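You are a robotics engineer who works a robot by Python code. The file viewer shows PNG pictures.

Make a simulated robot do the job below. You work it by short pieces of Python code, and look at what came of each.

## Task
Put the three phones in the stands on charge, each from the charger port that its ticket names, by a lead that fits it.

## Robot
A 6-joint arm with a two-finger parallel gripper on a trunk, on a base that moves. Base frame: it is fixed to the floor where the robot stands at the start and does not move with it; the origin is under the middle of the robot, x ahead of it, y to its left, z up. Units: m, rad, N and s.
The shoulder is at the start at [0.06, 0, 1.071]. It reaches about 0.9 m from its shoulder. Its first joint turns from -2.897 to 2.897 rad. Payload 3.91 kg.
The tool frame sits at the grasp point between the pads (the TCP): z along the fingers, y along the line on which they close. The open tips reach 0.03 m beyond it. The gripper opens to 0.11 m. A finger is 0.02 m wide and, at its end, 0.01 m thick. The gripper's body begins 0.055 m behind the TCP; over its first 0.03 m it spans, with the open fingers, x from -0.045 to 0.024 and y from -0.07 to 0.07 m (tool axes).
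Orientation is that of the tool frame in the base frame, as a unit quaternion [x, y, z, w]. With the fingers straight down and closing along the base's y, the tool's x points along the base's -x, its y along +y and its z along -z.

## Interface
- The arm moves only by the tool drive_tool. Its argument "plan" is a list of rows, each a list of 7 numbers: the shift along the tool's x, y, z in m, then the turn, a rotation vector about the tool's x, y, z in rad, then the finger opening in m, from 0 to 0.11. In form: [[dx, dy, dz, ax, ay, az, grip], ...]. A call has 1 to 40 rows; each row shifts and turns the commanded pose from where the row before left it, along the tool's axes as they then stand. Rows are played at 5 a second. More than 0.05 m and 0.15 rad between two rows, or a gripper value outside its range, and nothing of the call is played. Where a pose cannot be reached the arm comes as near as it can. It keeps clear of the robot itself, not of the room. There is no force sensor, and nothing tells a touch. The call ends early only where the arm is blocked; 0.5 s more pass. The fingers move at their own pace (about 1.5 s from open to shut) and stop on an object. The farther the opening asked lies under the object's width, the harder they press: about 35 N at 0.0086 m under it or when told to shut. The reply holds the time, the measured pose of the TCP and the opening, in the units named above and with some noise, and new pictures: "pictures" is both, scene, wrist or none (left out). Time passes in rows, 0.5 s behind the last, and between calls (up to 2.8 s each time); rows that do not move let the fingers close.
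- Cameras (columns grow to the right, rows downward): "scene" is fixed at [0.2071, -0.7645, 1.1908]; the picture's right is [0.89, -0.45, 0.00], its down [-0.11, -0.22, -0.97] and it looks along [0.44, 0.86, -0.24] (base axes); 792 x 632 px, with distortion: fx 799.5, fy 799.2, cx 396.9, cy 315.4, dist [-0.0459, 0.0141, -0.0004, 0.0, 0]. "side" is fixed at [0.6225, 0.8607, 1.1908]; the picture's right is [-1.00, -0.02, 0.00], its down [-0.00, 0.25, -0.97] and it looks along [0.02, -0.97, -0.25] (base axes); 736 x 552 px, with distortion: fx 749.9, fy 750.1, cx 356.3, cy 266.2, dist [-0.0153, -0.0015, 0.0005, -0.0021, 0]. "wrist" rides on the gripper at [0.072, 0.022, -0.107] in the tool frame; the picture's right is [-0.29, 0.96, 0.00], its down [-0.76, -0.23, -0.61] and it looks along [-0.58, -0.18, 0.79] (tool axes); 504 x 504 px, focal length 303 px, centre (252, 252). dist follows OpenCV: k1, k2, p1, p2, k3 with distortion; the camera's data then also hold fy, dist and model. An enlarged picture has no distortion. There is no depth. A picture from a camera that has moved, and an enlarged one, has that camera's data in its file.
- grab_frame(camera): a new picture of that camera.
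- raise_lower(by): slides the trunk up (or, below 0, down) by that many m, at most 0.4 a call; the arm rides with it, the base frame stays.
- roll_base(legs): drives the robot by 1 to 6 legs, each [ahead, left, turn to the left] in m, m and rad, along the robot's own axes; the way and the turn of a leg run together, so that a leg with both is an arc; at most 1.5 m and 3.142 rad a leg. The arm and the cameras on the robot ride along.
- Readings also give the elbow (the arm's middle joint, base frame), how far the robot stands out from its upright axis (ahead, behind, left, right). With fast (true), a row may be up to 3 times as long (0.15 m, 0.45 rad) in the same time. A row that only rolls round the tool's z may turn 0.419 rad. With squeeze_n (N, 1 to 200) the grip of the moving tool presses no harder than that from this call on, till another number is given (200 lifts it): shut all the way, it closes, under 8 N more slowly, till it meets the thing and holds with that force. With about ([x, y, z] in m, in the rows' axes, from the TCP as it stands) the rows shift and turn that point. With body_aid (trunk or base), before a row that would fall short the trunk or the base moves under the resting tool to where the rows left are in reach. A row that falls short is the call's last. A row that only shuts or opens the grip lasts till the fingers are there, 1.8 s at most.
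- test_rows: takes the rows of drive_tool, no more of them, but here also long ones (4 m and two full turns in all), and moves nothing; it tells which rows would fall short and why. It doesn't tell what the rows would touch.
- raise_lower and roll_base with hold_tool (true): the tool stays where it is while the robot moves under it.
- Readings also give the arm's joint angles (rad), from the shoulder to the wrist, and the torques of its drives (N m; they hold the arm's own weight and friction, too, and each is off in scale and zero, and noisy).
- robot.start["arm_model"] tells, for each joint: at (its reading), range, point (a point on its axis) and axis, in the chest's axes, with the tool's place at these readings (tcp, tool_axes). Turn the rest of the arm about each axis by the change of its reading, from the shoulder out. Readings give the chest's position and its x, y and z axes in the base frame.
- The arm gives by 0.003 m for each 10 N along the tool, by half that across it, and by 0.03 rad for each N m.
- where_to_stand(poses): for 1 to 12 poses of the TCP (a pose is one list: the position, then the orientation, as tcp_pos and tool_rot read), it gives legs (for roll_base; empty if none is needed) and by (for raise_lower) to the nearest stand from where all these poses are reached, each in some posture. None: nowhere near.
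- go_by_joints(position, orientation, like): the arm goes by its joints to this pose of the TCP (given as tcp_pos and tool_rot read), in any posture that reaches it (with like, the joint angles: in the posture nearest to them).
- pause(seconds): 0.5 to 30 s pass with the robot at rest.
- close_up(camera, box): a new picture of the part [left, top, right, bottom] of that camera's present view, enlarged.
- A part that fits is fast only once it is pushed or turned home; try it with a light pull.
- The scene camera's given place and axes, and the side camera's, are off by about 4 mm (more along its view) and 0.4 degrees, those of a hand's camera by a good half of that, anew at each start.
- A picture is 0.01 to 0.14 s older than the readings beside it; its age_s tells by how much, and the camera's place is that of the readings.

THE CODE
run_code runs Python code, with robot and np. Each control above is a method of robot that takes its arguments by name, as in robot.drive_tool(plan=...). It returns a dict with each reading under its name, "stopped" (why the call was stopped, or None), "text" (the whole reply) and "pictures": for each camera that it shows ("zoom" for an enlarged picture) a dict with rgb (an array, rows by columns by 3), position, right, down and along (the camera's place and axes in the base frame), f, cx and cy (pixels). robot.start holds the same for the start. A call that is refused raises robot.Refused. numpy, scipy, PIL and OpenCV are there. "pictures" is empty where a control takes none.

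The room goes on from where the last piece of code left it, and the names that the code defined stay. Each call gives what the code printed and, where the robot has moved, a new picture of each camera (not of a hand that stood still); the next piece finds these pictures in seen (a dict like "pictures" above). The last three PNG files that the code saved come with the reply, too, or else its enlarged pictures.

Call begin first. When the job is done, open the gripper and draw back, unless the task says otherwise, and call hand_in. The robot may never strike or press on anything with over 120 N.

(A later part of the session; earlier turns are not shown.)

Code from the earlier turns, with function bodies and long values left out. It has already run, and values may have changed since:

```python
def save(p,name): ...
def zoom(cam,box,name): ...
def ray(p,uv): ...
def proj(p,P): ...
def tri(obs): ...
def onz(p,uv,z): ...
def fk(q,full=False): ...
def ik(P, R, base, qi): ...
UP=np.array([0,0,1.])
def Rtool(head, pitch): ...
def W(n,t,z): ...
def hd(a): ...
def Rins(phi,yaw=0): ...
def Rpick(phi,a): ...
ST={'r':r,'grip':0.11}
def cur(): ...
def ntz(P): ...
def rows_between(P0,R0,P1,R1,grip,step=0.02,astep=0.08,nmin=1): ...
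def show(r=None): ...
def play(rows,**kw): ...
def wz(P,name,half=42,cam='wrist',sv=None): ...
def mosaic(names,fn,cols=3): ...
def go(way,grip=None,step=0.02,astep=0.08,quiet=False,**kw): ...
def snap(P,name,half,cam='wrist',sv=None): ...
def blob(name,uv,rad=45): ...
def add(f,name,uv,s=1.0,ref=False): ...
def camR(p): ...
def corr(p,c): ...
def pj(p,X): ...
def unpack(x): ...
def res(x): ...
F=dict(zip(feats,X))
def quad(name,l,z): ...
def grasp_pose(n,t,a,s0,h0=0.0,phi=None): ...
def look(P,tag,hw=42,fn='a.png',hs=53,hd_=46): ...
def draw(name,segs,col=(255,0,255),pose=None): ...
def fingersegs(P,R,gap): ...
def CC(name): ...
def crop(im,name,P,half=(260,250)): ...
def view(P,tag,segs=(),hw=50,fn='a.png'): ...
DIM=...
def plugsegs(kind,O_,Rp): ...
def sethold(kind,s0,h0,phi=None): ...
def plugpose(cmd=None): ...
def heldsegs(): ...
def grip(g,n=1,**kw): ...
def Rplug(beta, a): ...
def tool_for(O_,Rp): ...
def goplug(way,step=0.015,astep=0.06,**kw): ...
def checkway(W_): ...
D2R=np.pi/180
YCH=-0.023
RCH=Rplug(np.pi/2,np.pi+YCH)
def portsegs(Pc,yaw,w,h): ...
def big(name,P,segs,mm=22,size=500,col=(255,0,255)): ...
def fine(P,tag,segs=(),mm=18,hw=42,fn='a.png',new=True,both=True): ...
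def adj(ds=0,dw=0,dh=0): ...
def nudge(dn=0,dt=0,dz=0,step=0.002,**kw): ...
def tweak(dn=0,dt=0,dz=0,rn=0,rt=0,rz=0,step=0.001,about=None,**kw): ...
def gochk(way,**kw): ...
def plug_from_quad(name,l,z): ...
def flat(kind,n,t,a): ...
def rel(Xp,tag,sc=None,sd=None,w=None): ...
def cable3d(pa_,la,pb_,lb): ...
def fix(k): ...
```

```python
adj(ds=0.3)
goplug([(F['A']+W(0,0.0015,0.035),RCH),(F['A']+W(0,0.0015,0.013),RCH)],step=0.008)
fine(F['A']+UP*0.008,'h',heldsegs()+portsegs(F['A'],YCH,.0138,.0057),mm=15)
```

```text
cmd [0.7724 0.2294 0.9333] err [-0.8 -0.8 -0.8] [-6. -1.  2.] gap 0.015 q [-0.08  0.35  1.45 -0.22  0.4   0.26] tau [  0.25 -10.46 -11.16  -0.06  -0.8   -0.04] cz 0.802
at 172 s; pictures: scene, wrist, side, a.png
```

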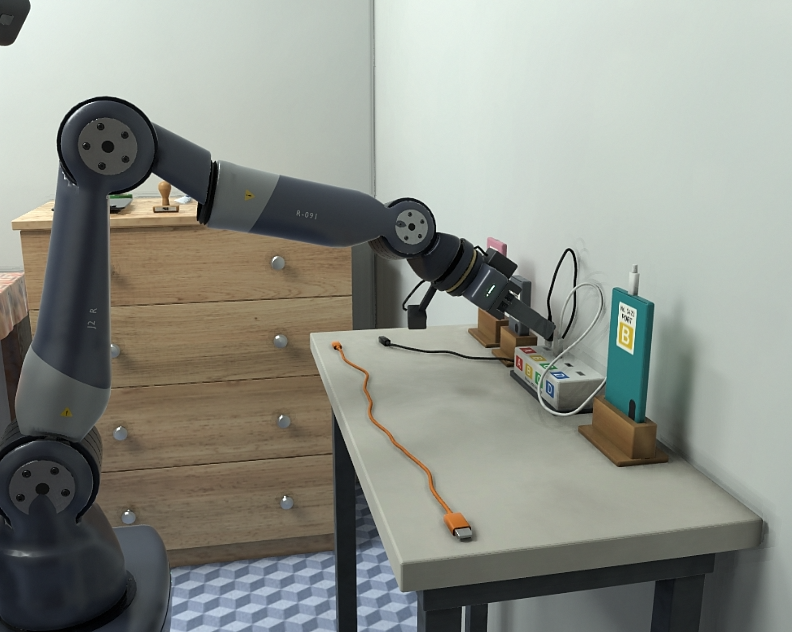

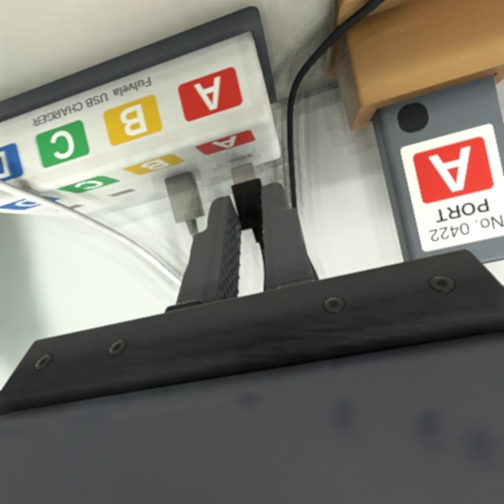

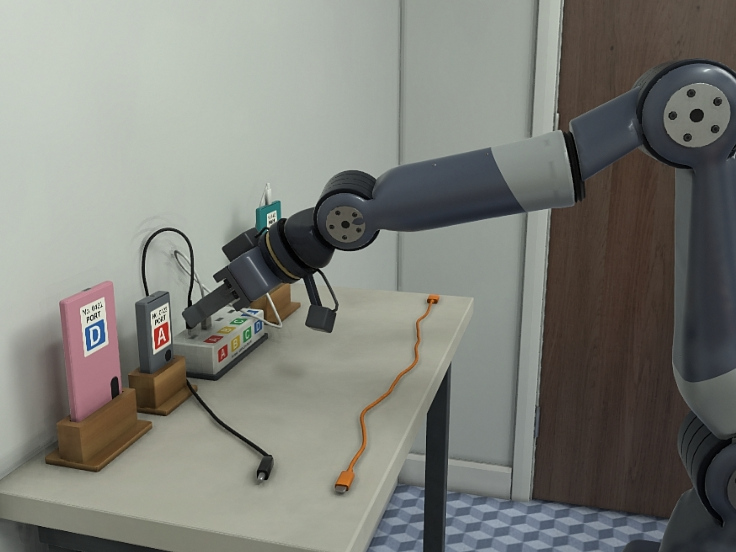

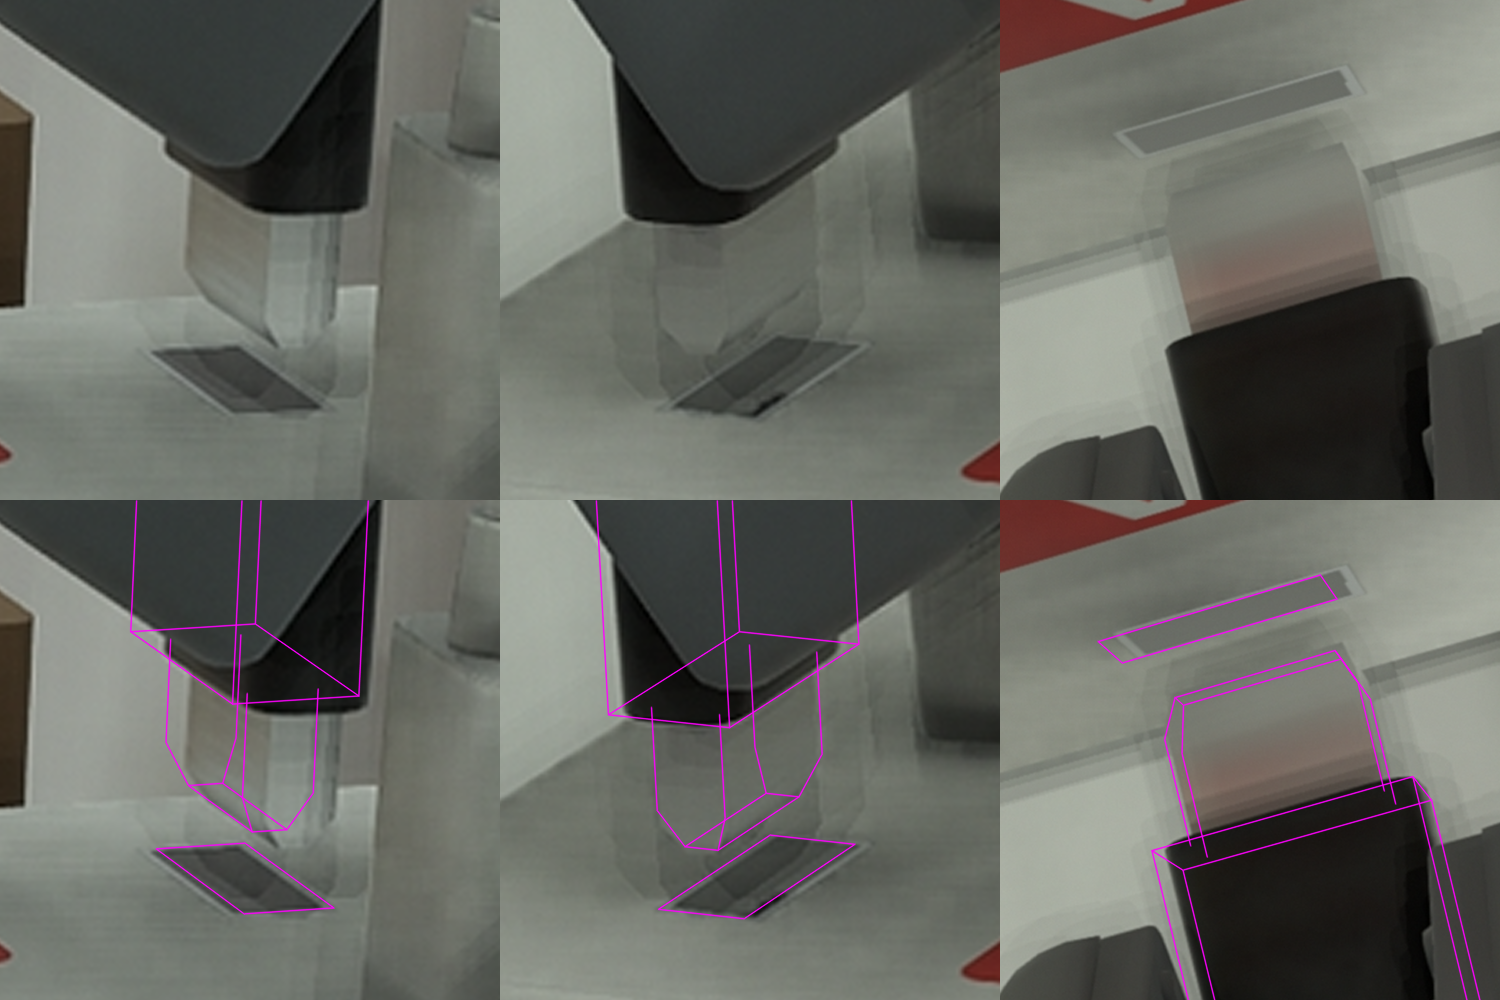

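```python
d=rel(F['A'],'h',((259,325),(239,380)),((241,330),(263,378)),((262,166),(241,111)))
nudge(-d[0]-0.2,-d[1],-(d[2]-1.0))
fine(F['A']+UP*0.006,'h',(),mm=14)
```

```text
tip - port (n,t,z) mm [1.2  0.27 3.17] res [-0.9  1.9 -0.9 -2.2  0.4 -0.4]
cmd [0.771  0.2291 0.9311] err [-1.5 -1.2 -0.1] [-6. -1.  2.] gap 0.015 q [-0.08  0.35  1.46 -0.22  0.39  0.26] tau [  0.76 -10.44 -10.09  -0.15  -0.97   0.01] cz 0.802
at 173 s; pictures: scene, wrist, side, a.png
```

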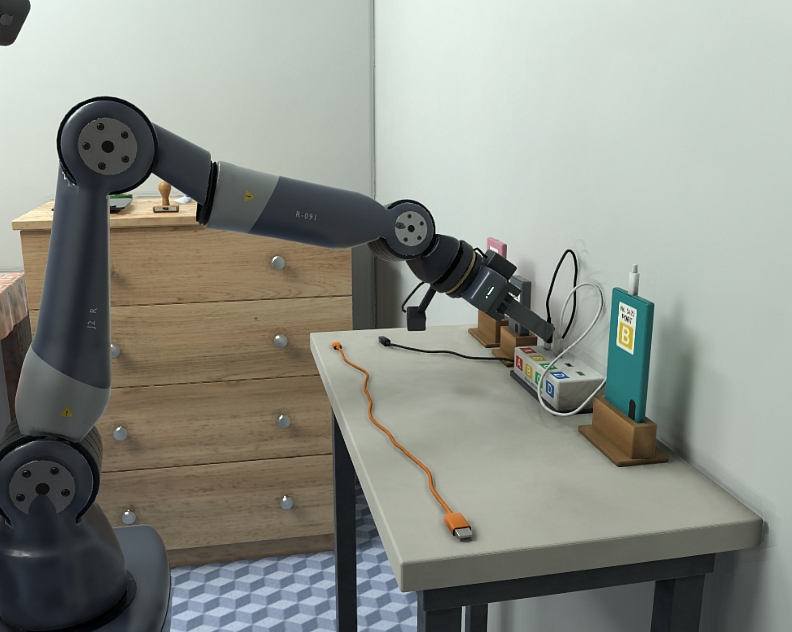

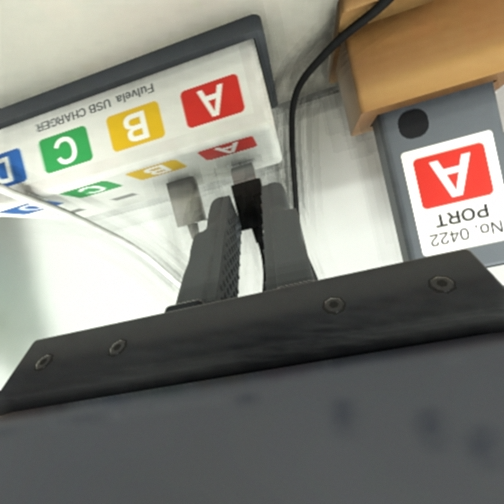

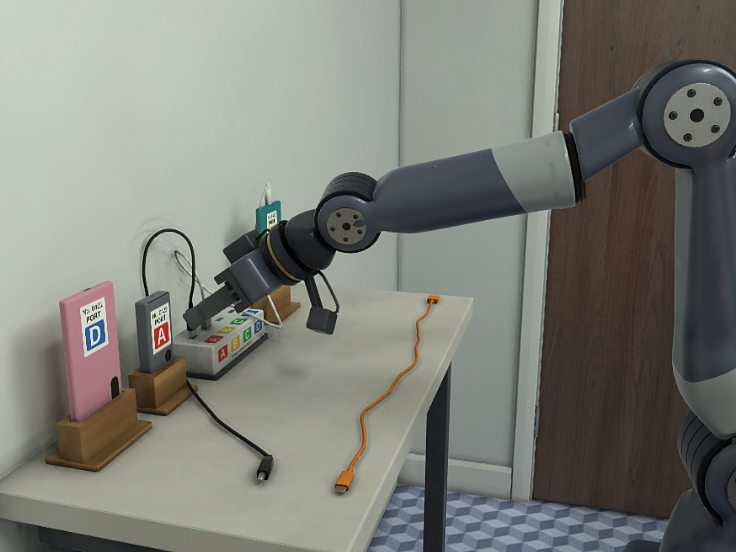

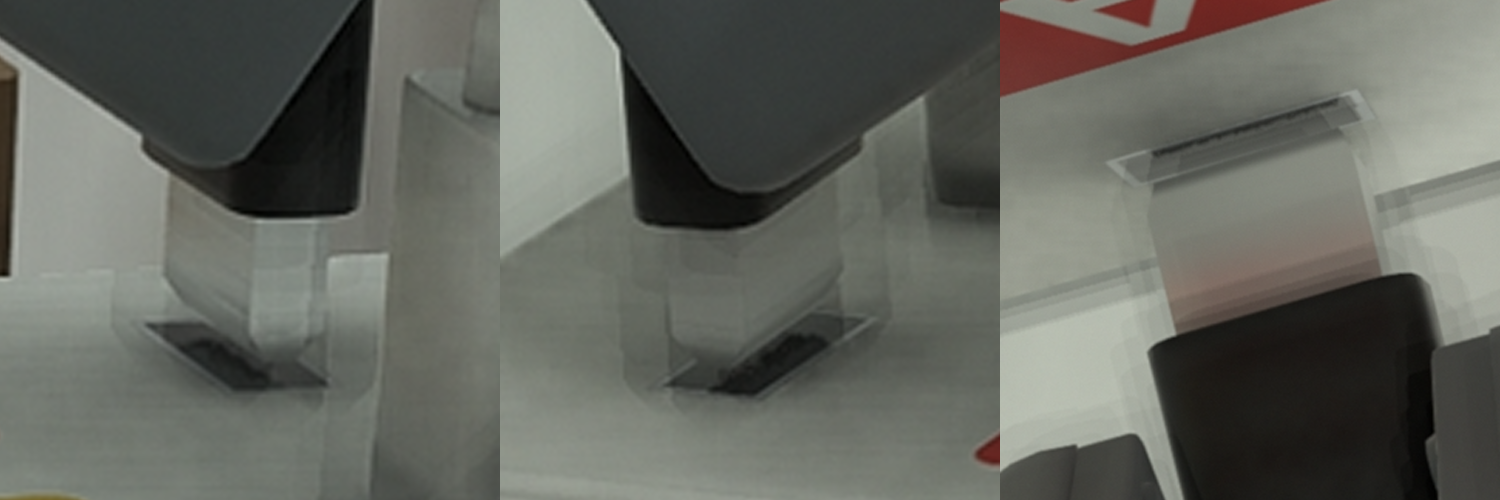

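```python
d=rel(F['A'],'h',((243,335),(237,356)),((258,338),(264,354)),((247,156),(241,137)))
nudge(-0.1,0,-4,step=0.001)
look(F['A']+UP*0.004,'h2')
tweak(dn=0.7,dz=-4,rt=6)
look(F['A']+UP*0.004,'h3')
mosaic([big(t+k,F['A']+UP*0.006,(),14) for t in('h2','h3') for k in('_sc','_sd','_w')],'a.png')
```

```text
tip - port (n,t,z) mm [0.3  0.07 1.05] res [-0.7  2.3 -0.4 -1.9  0.9  0.2]
cmd [0.7709 0.2291 0.9271] err [ 1.  -1.3 -0.2] [-6. -3.  2.] gap 0.015 q [-0.08  0.35  1.47 -0.23  0.37  0.26] tau [ 0.27 -9.34 -7.21 -0.13 -0.13  0.02] cz 0.8021
cmd [0.7718 0.2291 0.9233] err [-0.6 -0.9  2. ] [ -5. -14.   5.] gap 0.015 q [-0.08  0.35  1.47 -0.23  0.37  0.27] tau [-0.05 -7.29 -5.22  0.04  0.21  0.05] cz 0.8021
at 175 s; pictures: scene, wrist, side, a.png
```

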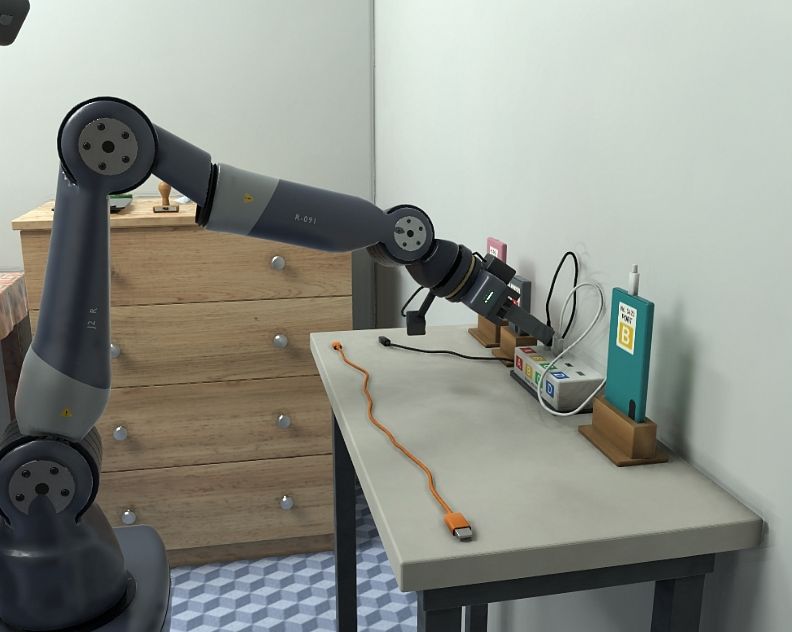

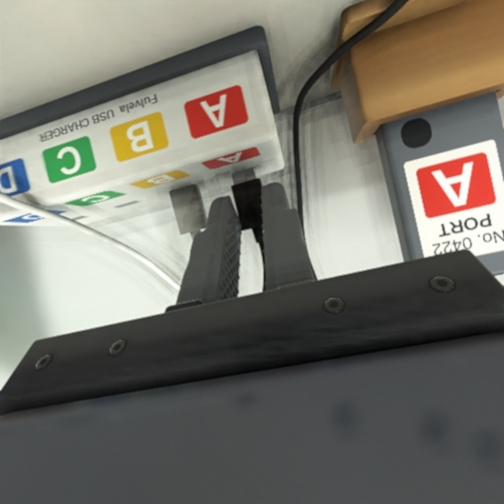

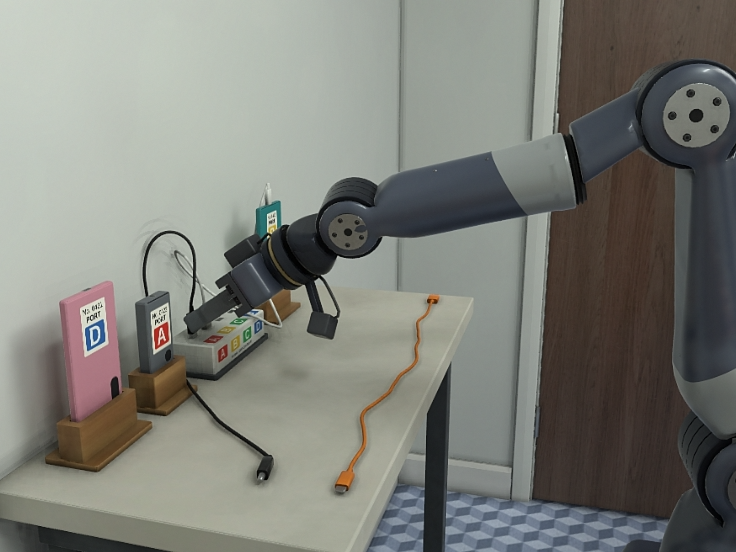

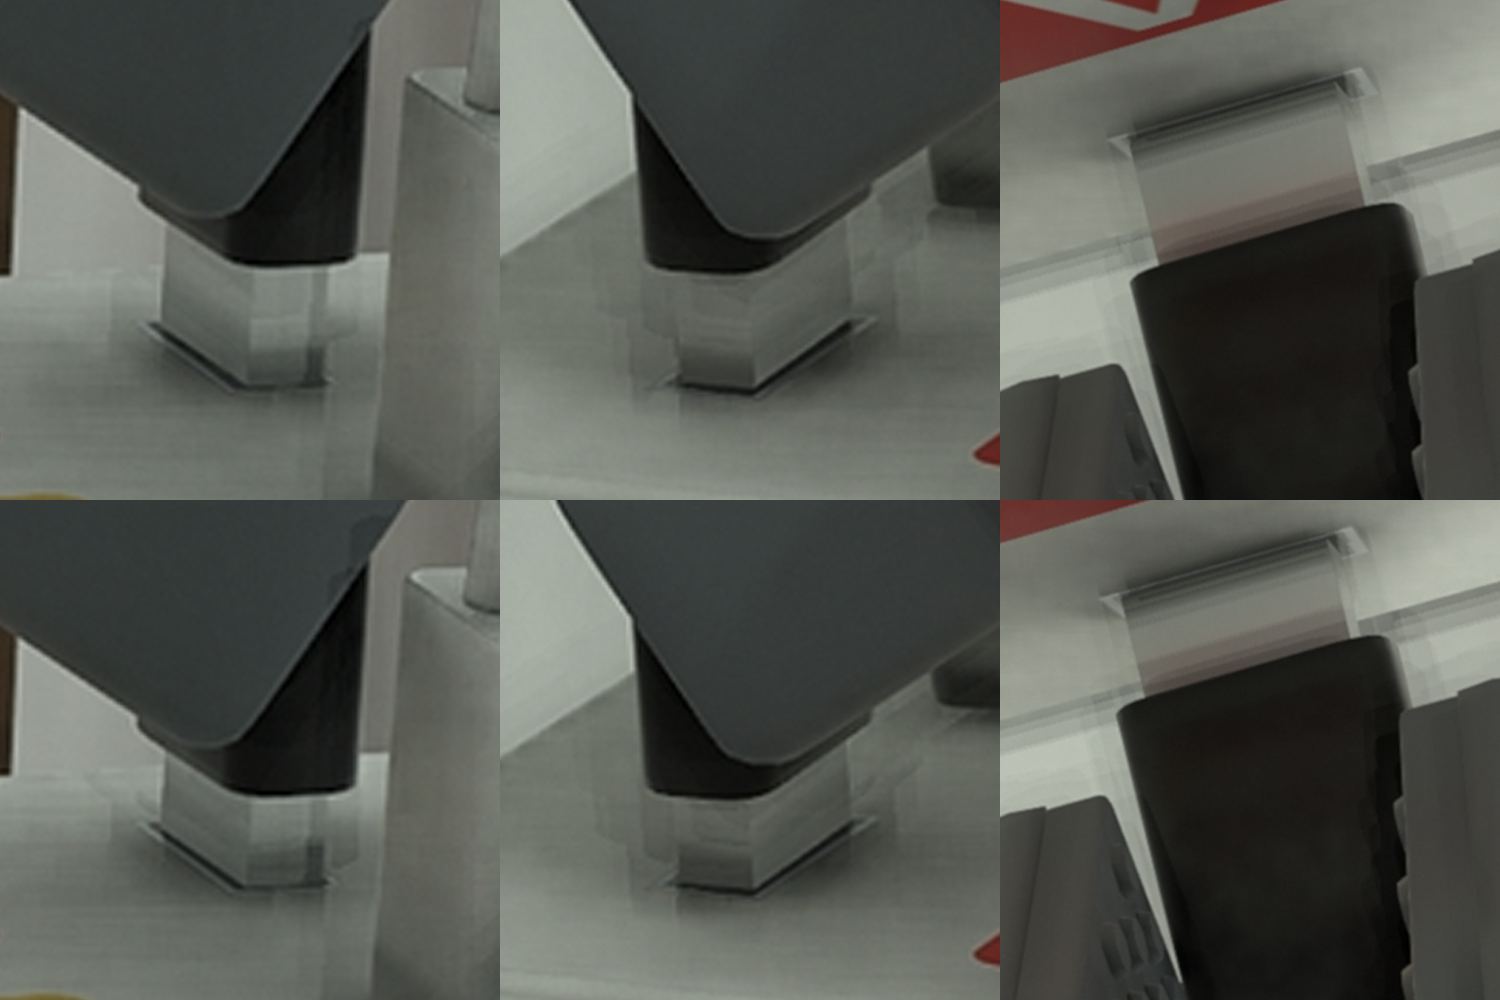

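```python
tweak(dn=0.9,dt=0.2,dz=-5,rt=6)
look(F['A']+UP*0.002,'h2')
tweak(dn=0.3,dz=-4,rt=3)
look(F['A']+UP*0.002,'h3')
mosaic([big(t+k,F['A']+UP*0.004,(),14) for t in('h2','h3') for k in('_sc','_sd','_w')],'a.png')
```

```text
cmd [0.7729 0.2293 0.9184] err [-2.  -0.9  5.8] [ -2. -18.   4.] gap 0.015 q [-0.08  0.35  1.47 -0.23  0.36  0.26] tau [ 0.07 -4.95 -2.2   0.17  0.85  0.02] cz 0.8021
cmd [0.7733 0.2293 0.9145] err [-1.3 -1.5  4.9] [ -1. -18.   5.] gap 0.015 q [-0.08  0.36  1.48 -0.23  0.36  0.27] tau [-0.29 -5.5  -3.11  0.08  0.48  0.04] cz 0.8021
at 178 s; pictures: scene, wrist, side, a.png
```

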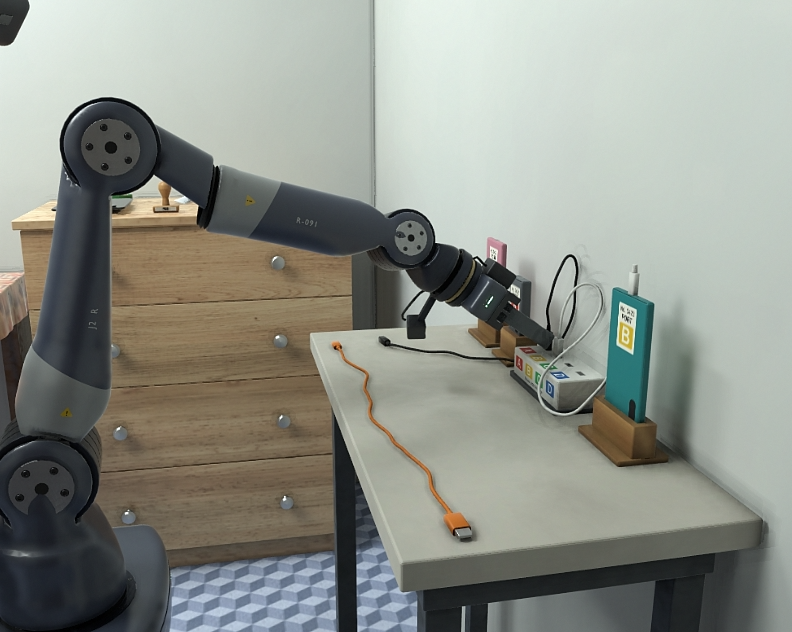

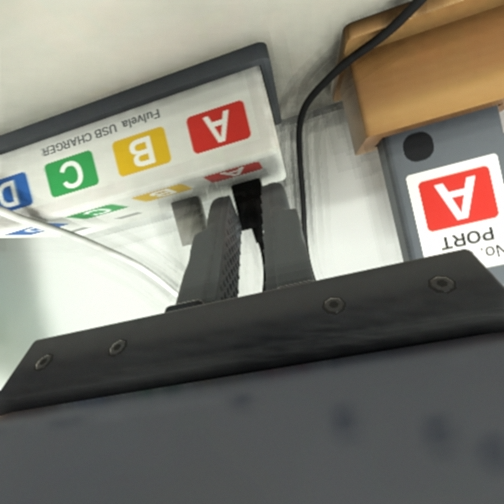

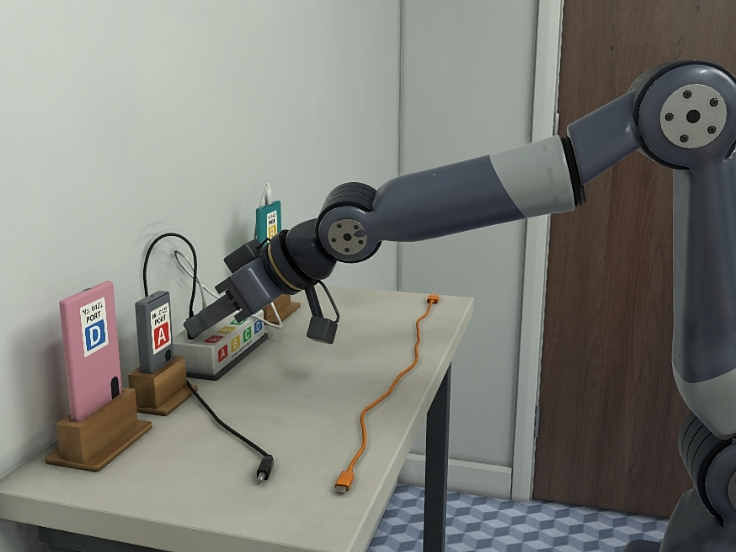

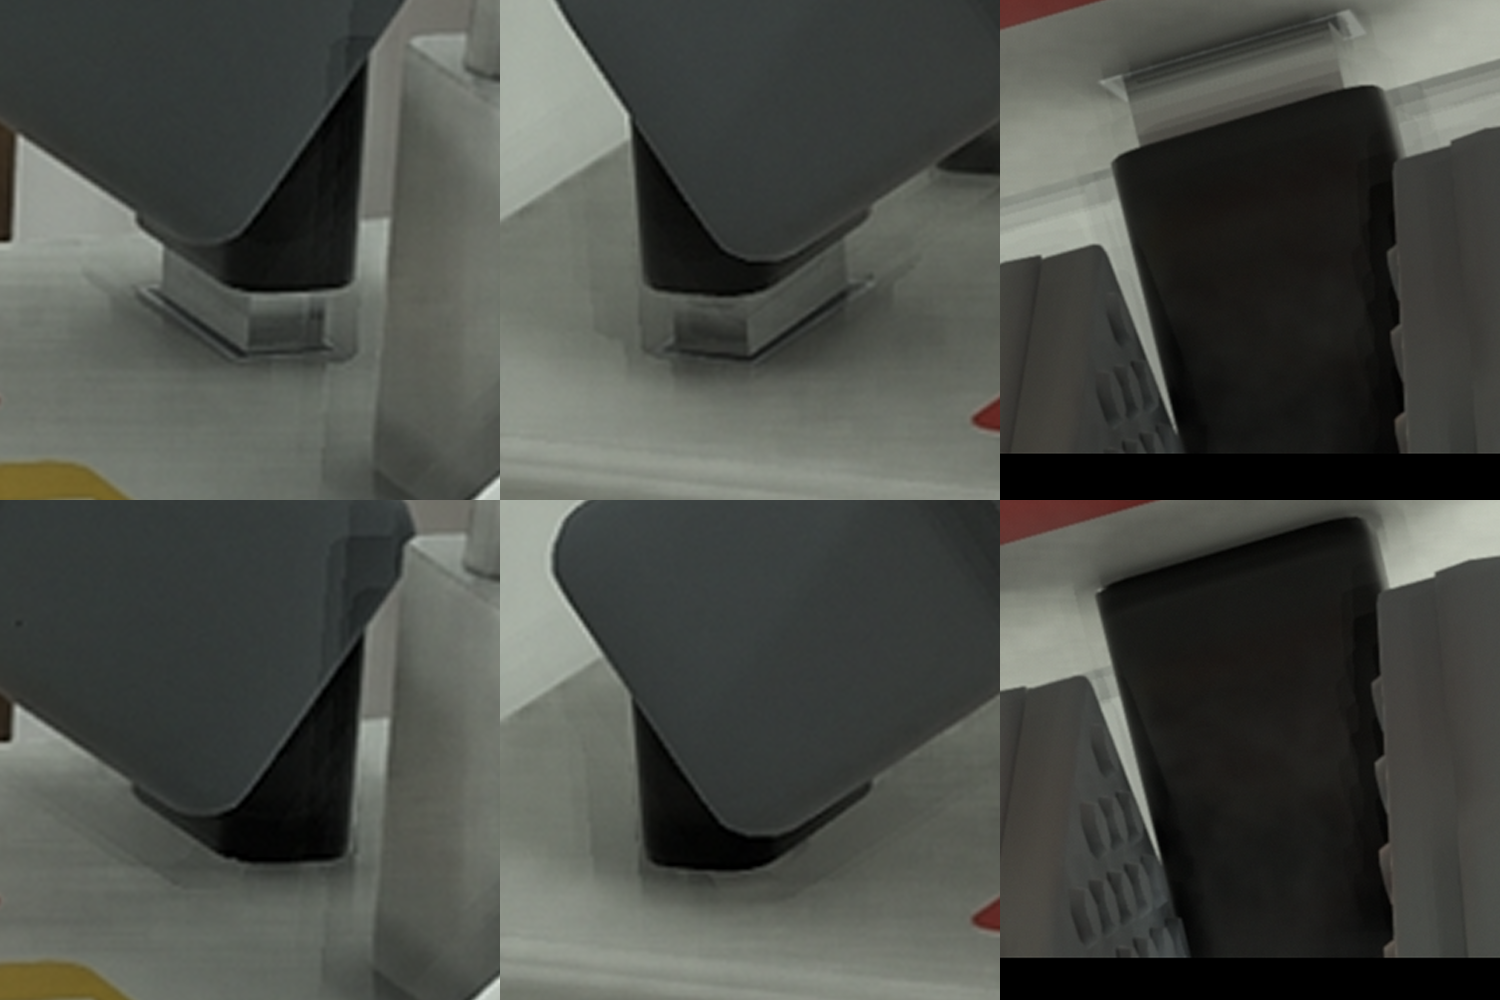

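```python
tweak(dn=0.2,dz=-2.5,rt=3)
Rn=tool_for(F['A'],RCH)[1]
go([(W(0.7715,0.2293,0.9195),Rn)],step=0.002,astep=0.01)
nudge(dz=2.5,step=0.001)
look(F['A']+UP*0.002,'h2')
nudge(dz=-3.0,step=0.001)
grip(0.021,3)
P,R=ST['cmd']
go([(P-R[:,2]*0.04,R)],step=0.007)
go([(P-R[:,2]*0.09+UP*0.03,R)],step=0.02)
look(F['A']+UP*0.01,'h3')
mosaic([big('h2'+k,F['A']+UP*0.004,(),14) for k in('_sc','_sd','_w')]+[big('h3'+k,F['A']+W(0,-0.01,0.012),(),28) for k in('_sc','_sd','_w')],'a.png')
```

```text
cmd [0.7736 0.2293 0.9121] err [-1.7 -1.6  7.1] [ -0. -23.   5.] gap 0.015 q [-0.08  0.36  1.48 -0.23  0.35  0.27] tau [-0.35 -3.42  0.4   0.27  1.34  0.  ] cz 0.8018
cmd [0.7715 0.2293 0.9195] err [ 0.4 -1.6 -0.3] [-4. -3.  8.] gap 0.015 q [-0.07  0.35  1.48 -0.22  0.35  0.26] tau [ 0.81 -9.26 -8.35 -0.17 -0.41 -0.11] cz 0.8011
cmd [0.7715 0.2293 0.922 ] err [ 0.6 -1.5 -2.6] [-5. -0.  8.] gap 0.015 q [-0.08  0.35  1.48 -0.22  0.36  0.26] tau [  1.12 -10.19 -10.91  -0.18  -0.86  -0.1 ] cz 0.8011
cmd [0.7715 0.2293 0.919 ] err [ 0.4 -1.6  0.2] [-4. -7.  8.] gap 0.015 q [-0.08  0.35  1.48 -0.23  0.35  0.26] tau [ 0.73 -9.83 -7.55 -0.14 -0.25  0.  ] cz 0.8013
gap 0.0208 None
cmd [0.7387 0.2301 0.9419] err [-0.7 -1.1 -0.4] [-2.  3. -2.] gap 0.0208 q [-0.09  0.25  1.54 -0.23  0.41  0.28] tau [  0.62  -8.84 -10.48   0.    -0.78  -0.05] cz 0.8012
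cmd [0.6978 0.231  1.0006] err [-1.1 -2.2 -0.2] [-2.  3. -2.] gap 0.0208 q [-0.1   0.1   1.52 -0.19  0.57  0.23] tau [ -0.17  -7.33 -10.74  -0.23  -0.85   0.04] cz 0.8012
at 185 s; pictures: scene, wrist, side, a.png
```

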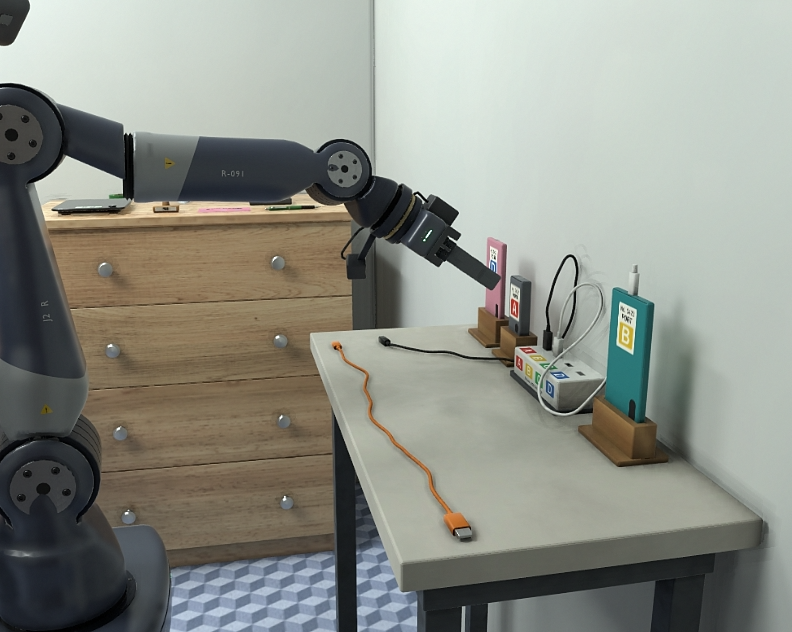

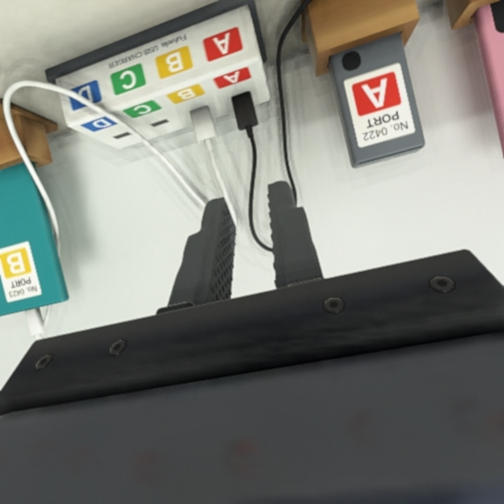

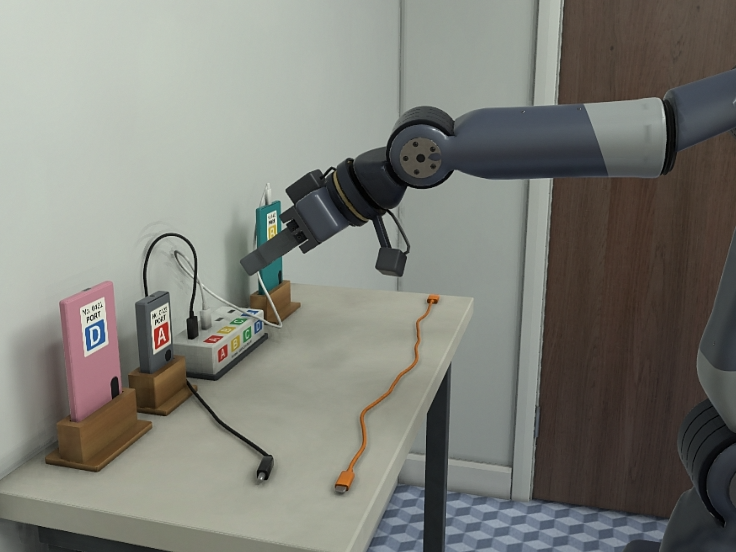

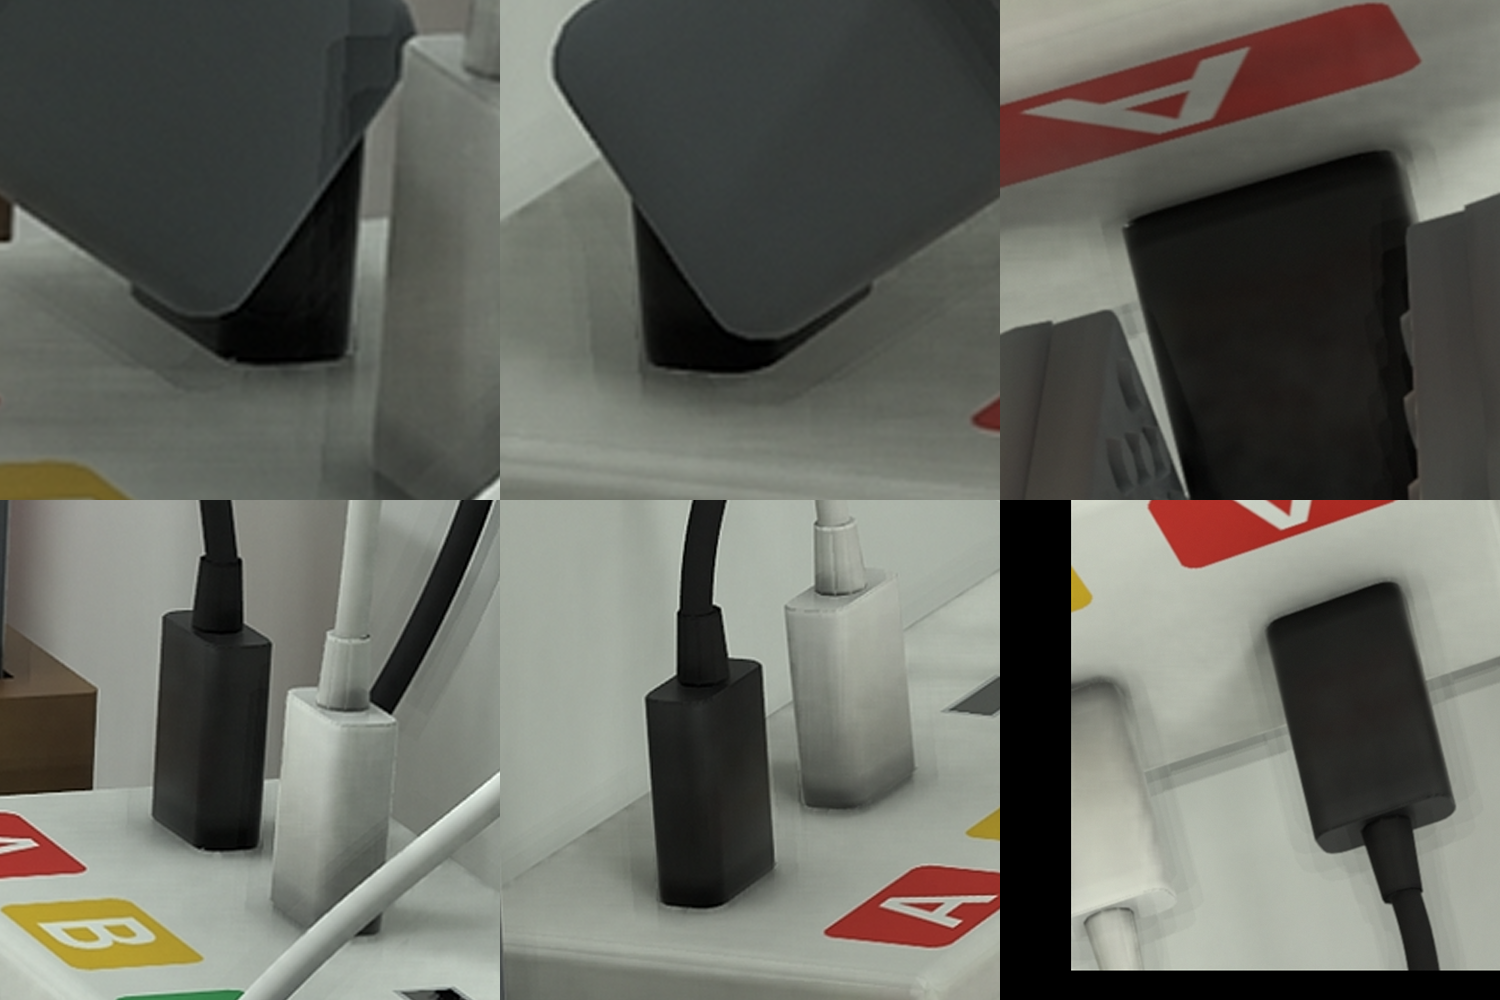

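```python
G=grasp_pose(0.6258,0.441,99*D2R,-0.020,0.0)
gochk([(W(0.64,0.3,1.01),Rins(60*D2R,0.6)),(W(0.62,0.39,0.98),Rpick(15*D2R,99*D2R)),(G[0]+UP*0.03,G[1])],grip=0.028)
look(W(0.627,0.432,0.855),'g',hw=50)
mosaic(['g_sd','g_w'],'a.png')
```

```text
q min [-0.31  0.1   0.95 -0.07  0.64 -0.51] max [-0.09  0.47  1.49  0.61  1.72  1.76] err 0.0
cmd [0.6303 0.4123 0.9113] err [-0.9 -1.6 -3.2] [-2.  3.  3.] gap 0.0277 q [-0.2   0.47  1.2   0.61  1.47  1.55] tau [  0.02 -11.38  -9.39   0.77  -0.07  -0.04] cz 0.8012
at 192 s; pictures: scene, wrist, side, a.png
```

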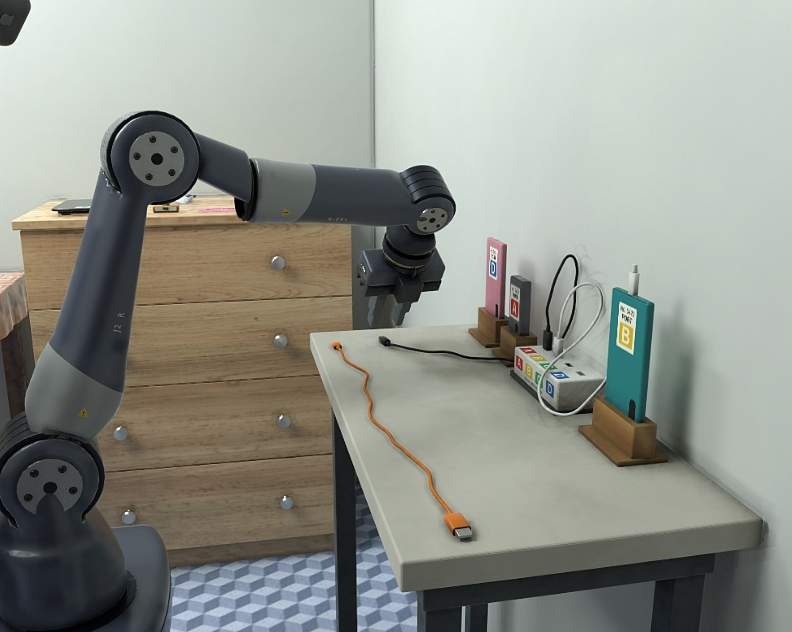

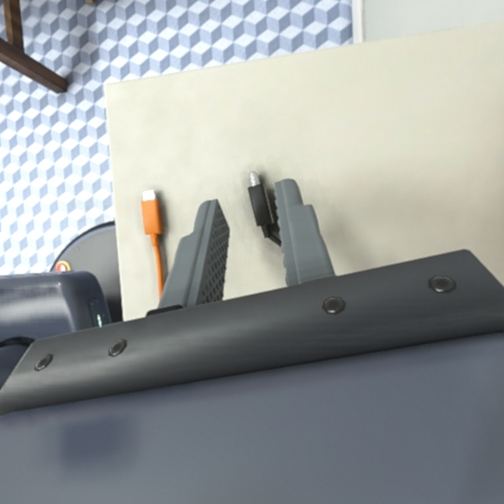

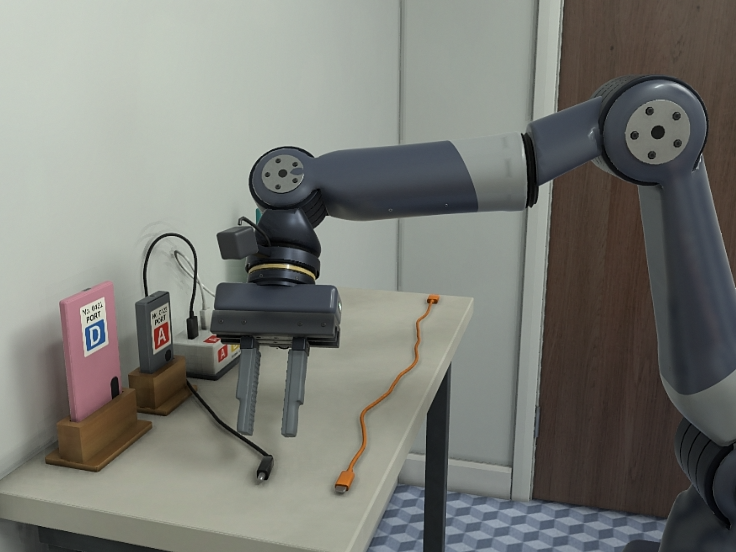

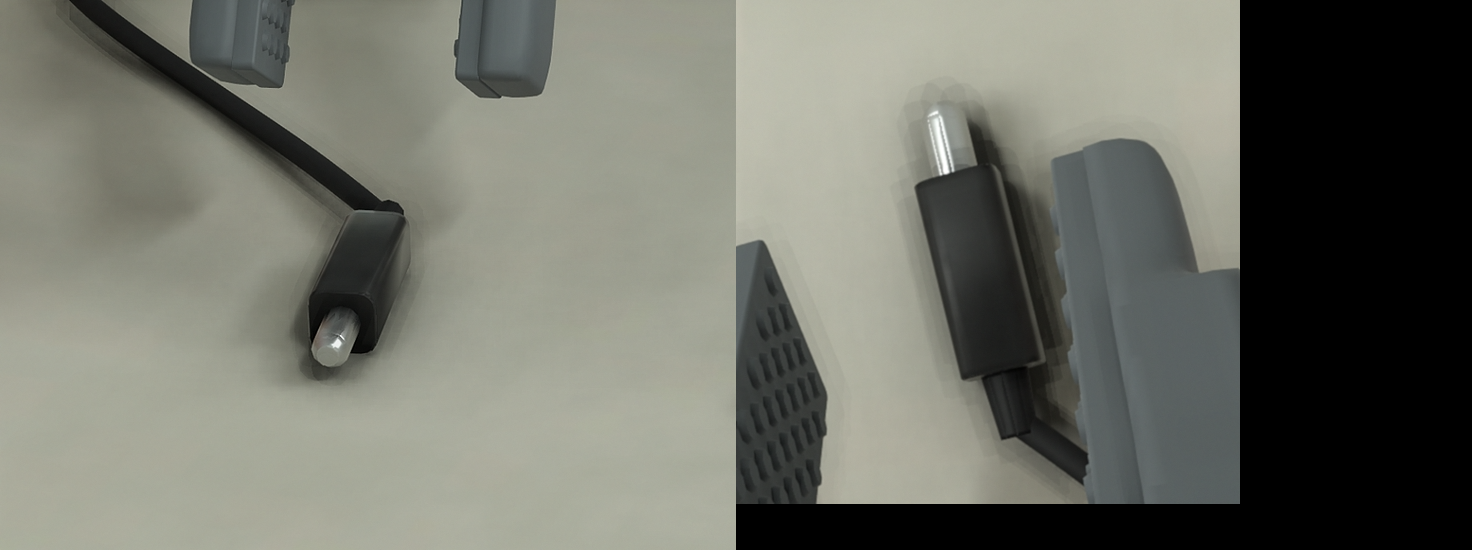

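```python
pn,pt,pa=plug_from_quad('g_w',[(179,185),(261,163),(308,364),(226,380)],0.8585)
G=grasp_pose(pn,pt,pa,-0.0205,0.0)
go([(G[0]+UP*0.015,G[1]),G],step=0.008)
fine(W(pn,pt,0.856)-hd(pa)*0.008,'g',flat('B',pn,pt,pa),mm=25,hw=55,both=False)
```

```text
front [0.627  0.4442 0.8585] a 98.728150706109 L 0.024175589748771292 w 0.010144238917199034 0.010020707377142741
cmd [0.6315 0.415  0.8813] err [-2.2 -2.6 -0.8] [0. 1. 9.] gap 0.0279 q [-0.21  0.49  1.26  0.62  1.4   1.51] tau [  0.15 -11.17  -7.36   0.57   0.37  -0.01] cz 0.8013
at 193 s; pictures: scene, wrist, side, a.png
```

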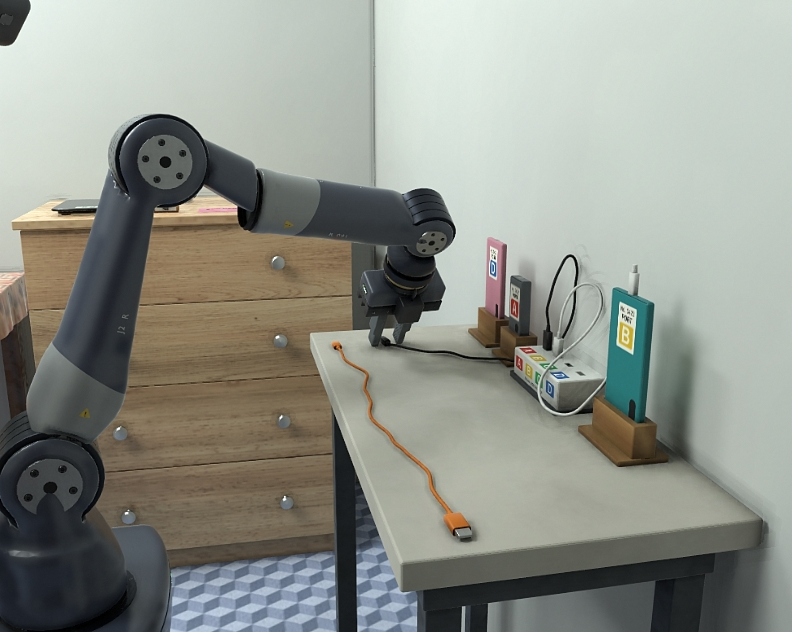

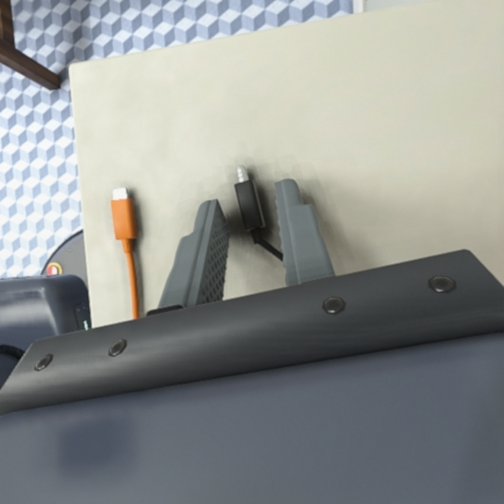

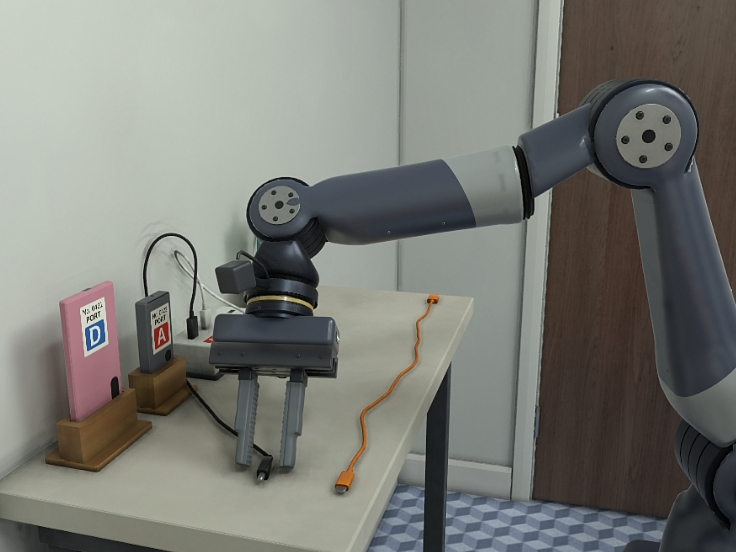

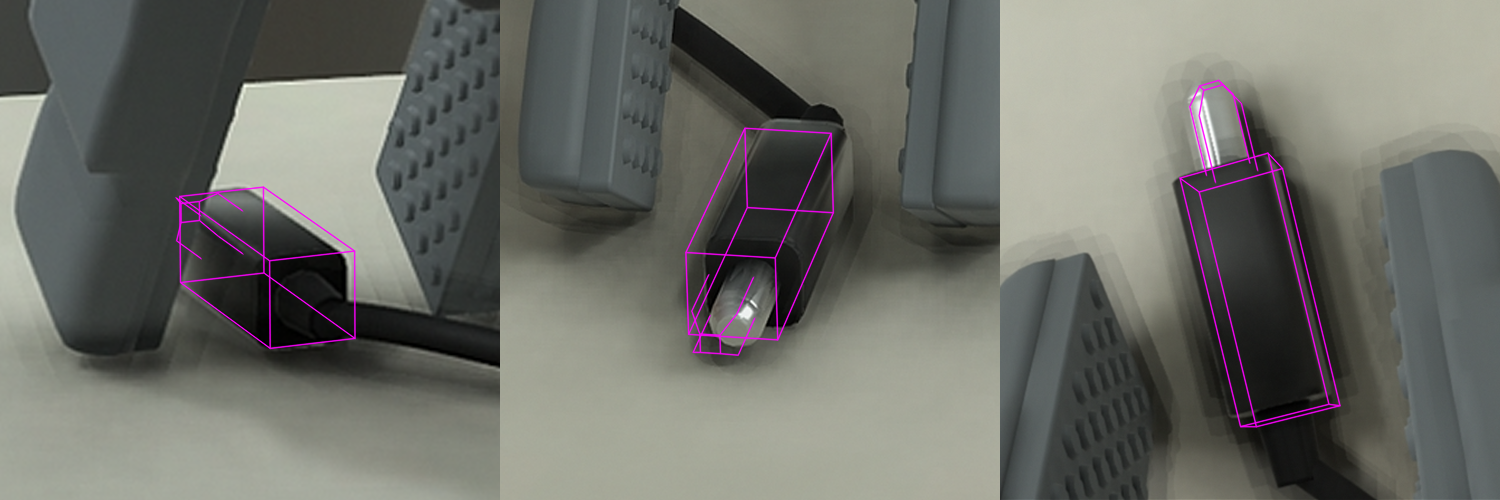

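```python
nudge(dz=1.2)
grip(0.0,2)
DIM['B'].update(w=.0092,h=.0092,L=.024,tw=.005,th=.005)
sethold('B',-0.0208,0.0)
P,R=ST['cmd']; go([(P+UP*0.03,R)],step=0.01)
fine(plugpose()[0]-hd(pa)*0.004,'h',heldsegs(),mm=20,both=False)
```

```text
cmd [0.6315 0.415  0.8825] err [-2.4 -2.7 -1.7] [-5.  2.  8.] gap 0.0277 q [-0.21  0.49  1.25  0.62  1.4   1.51] tau [  0.09 -11.45  -9.59   0.81   0.12  -0.06] cz 0.8012
gap 0.0087 None
cmd [0.6315 0.415  0.9125] err [-1.3 -0.9 -0.2] [-6.  1.  7.] gap 0.0087 q [-0.21  0.47  1.19  0.61  1.47  1.56] tau [  0.54 -11.21  -9.83   0.94   0.07  -0.03] cz 0.8012
at 196 s; pictures: scene, wrist, side, a.png
```

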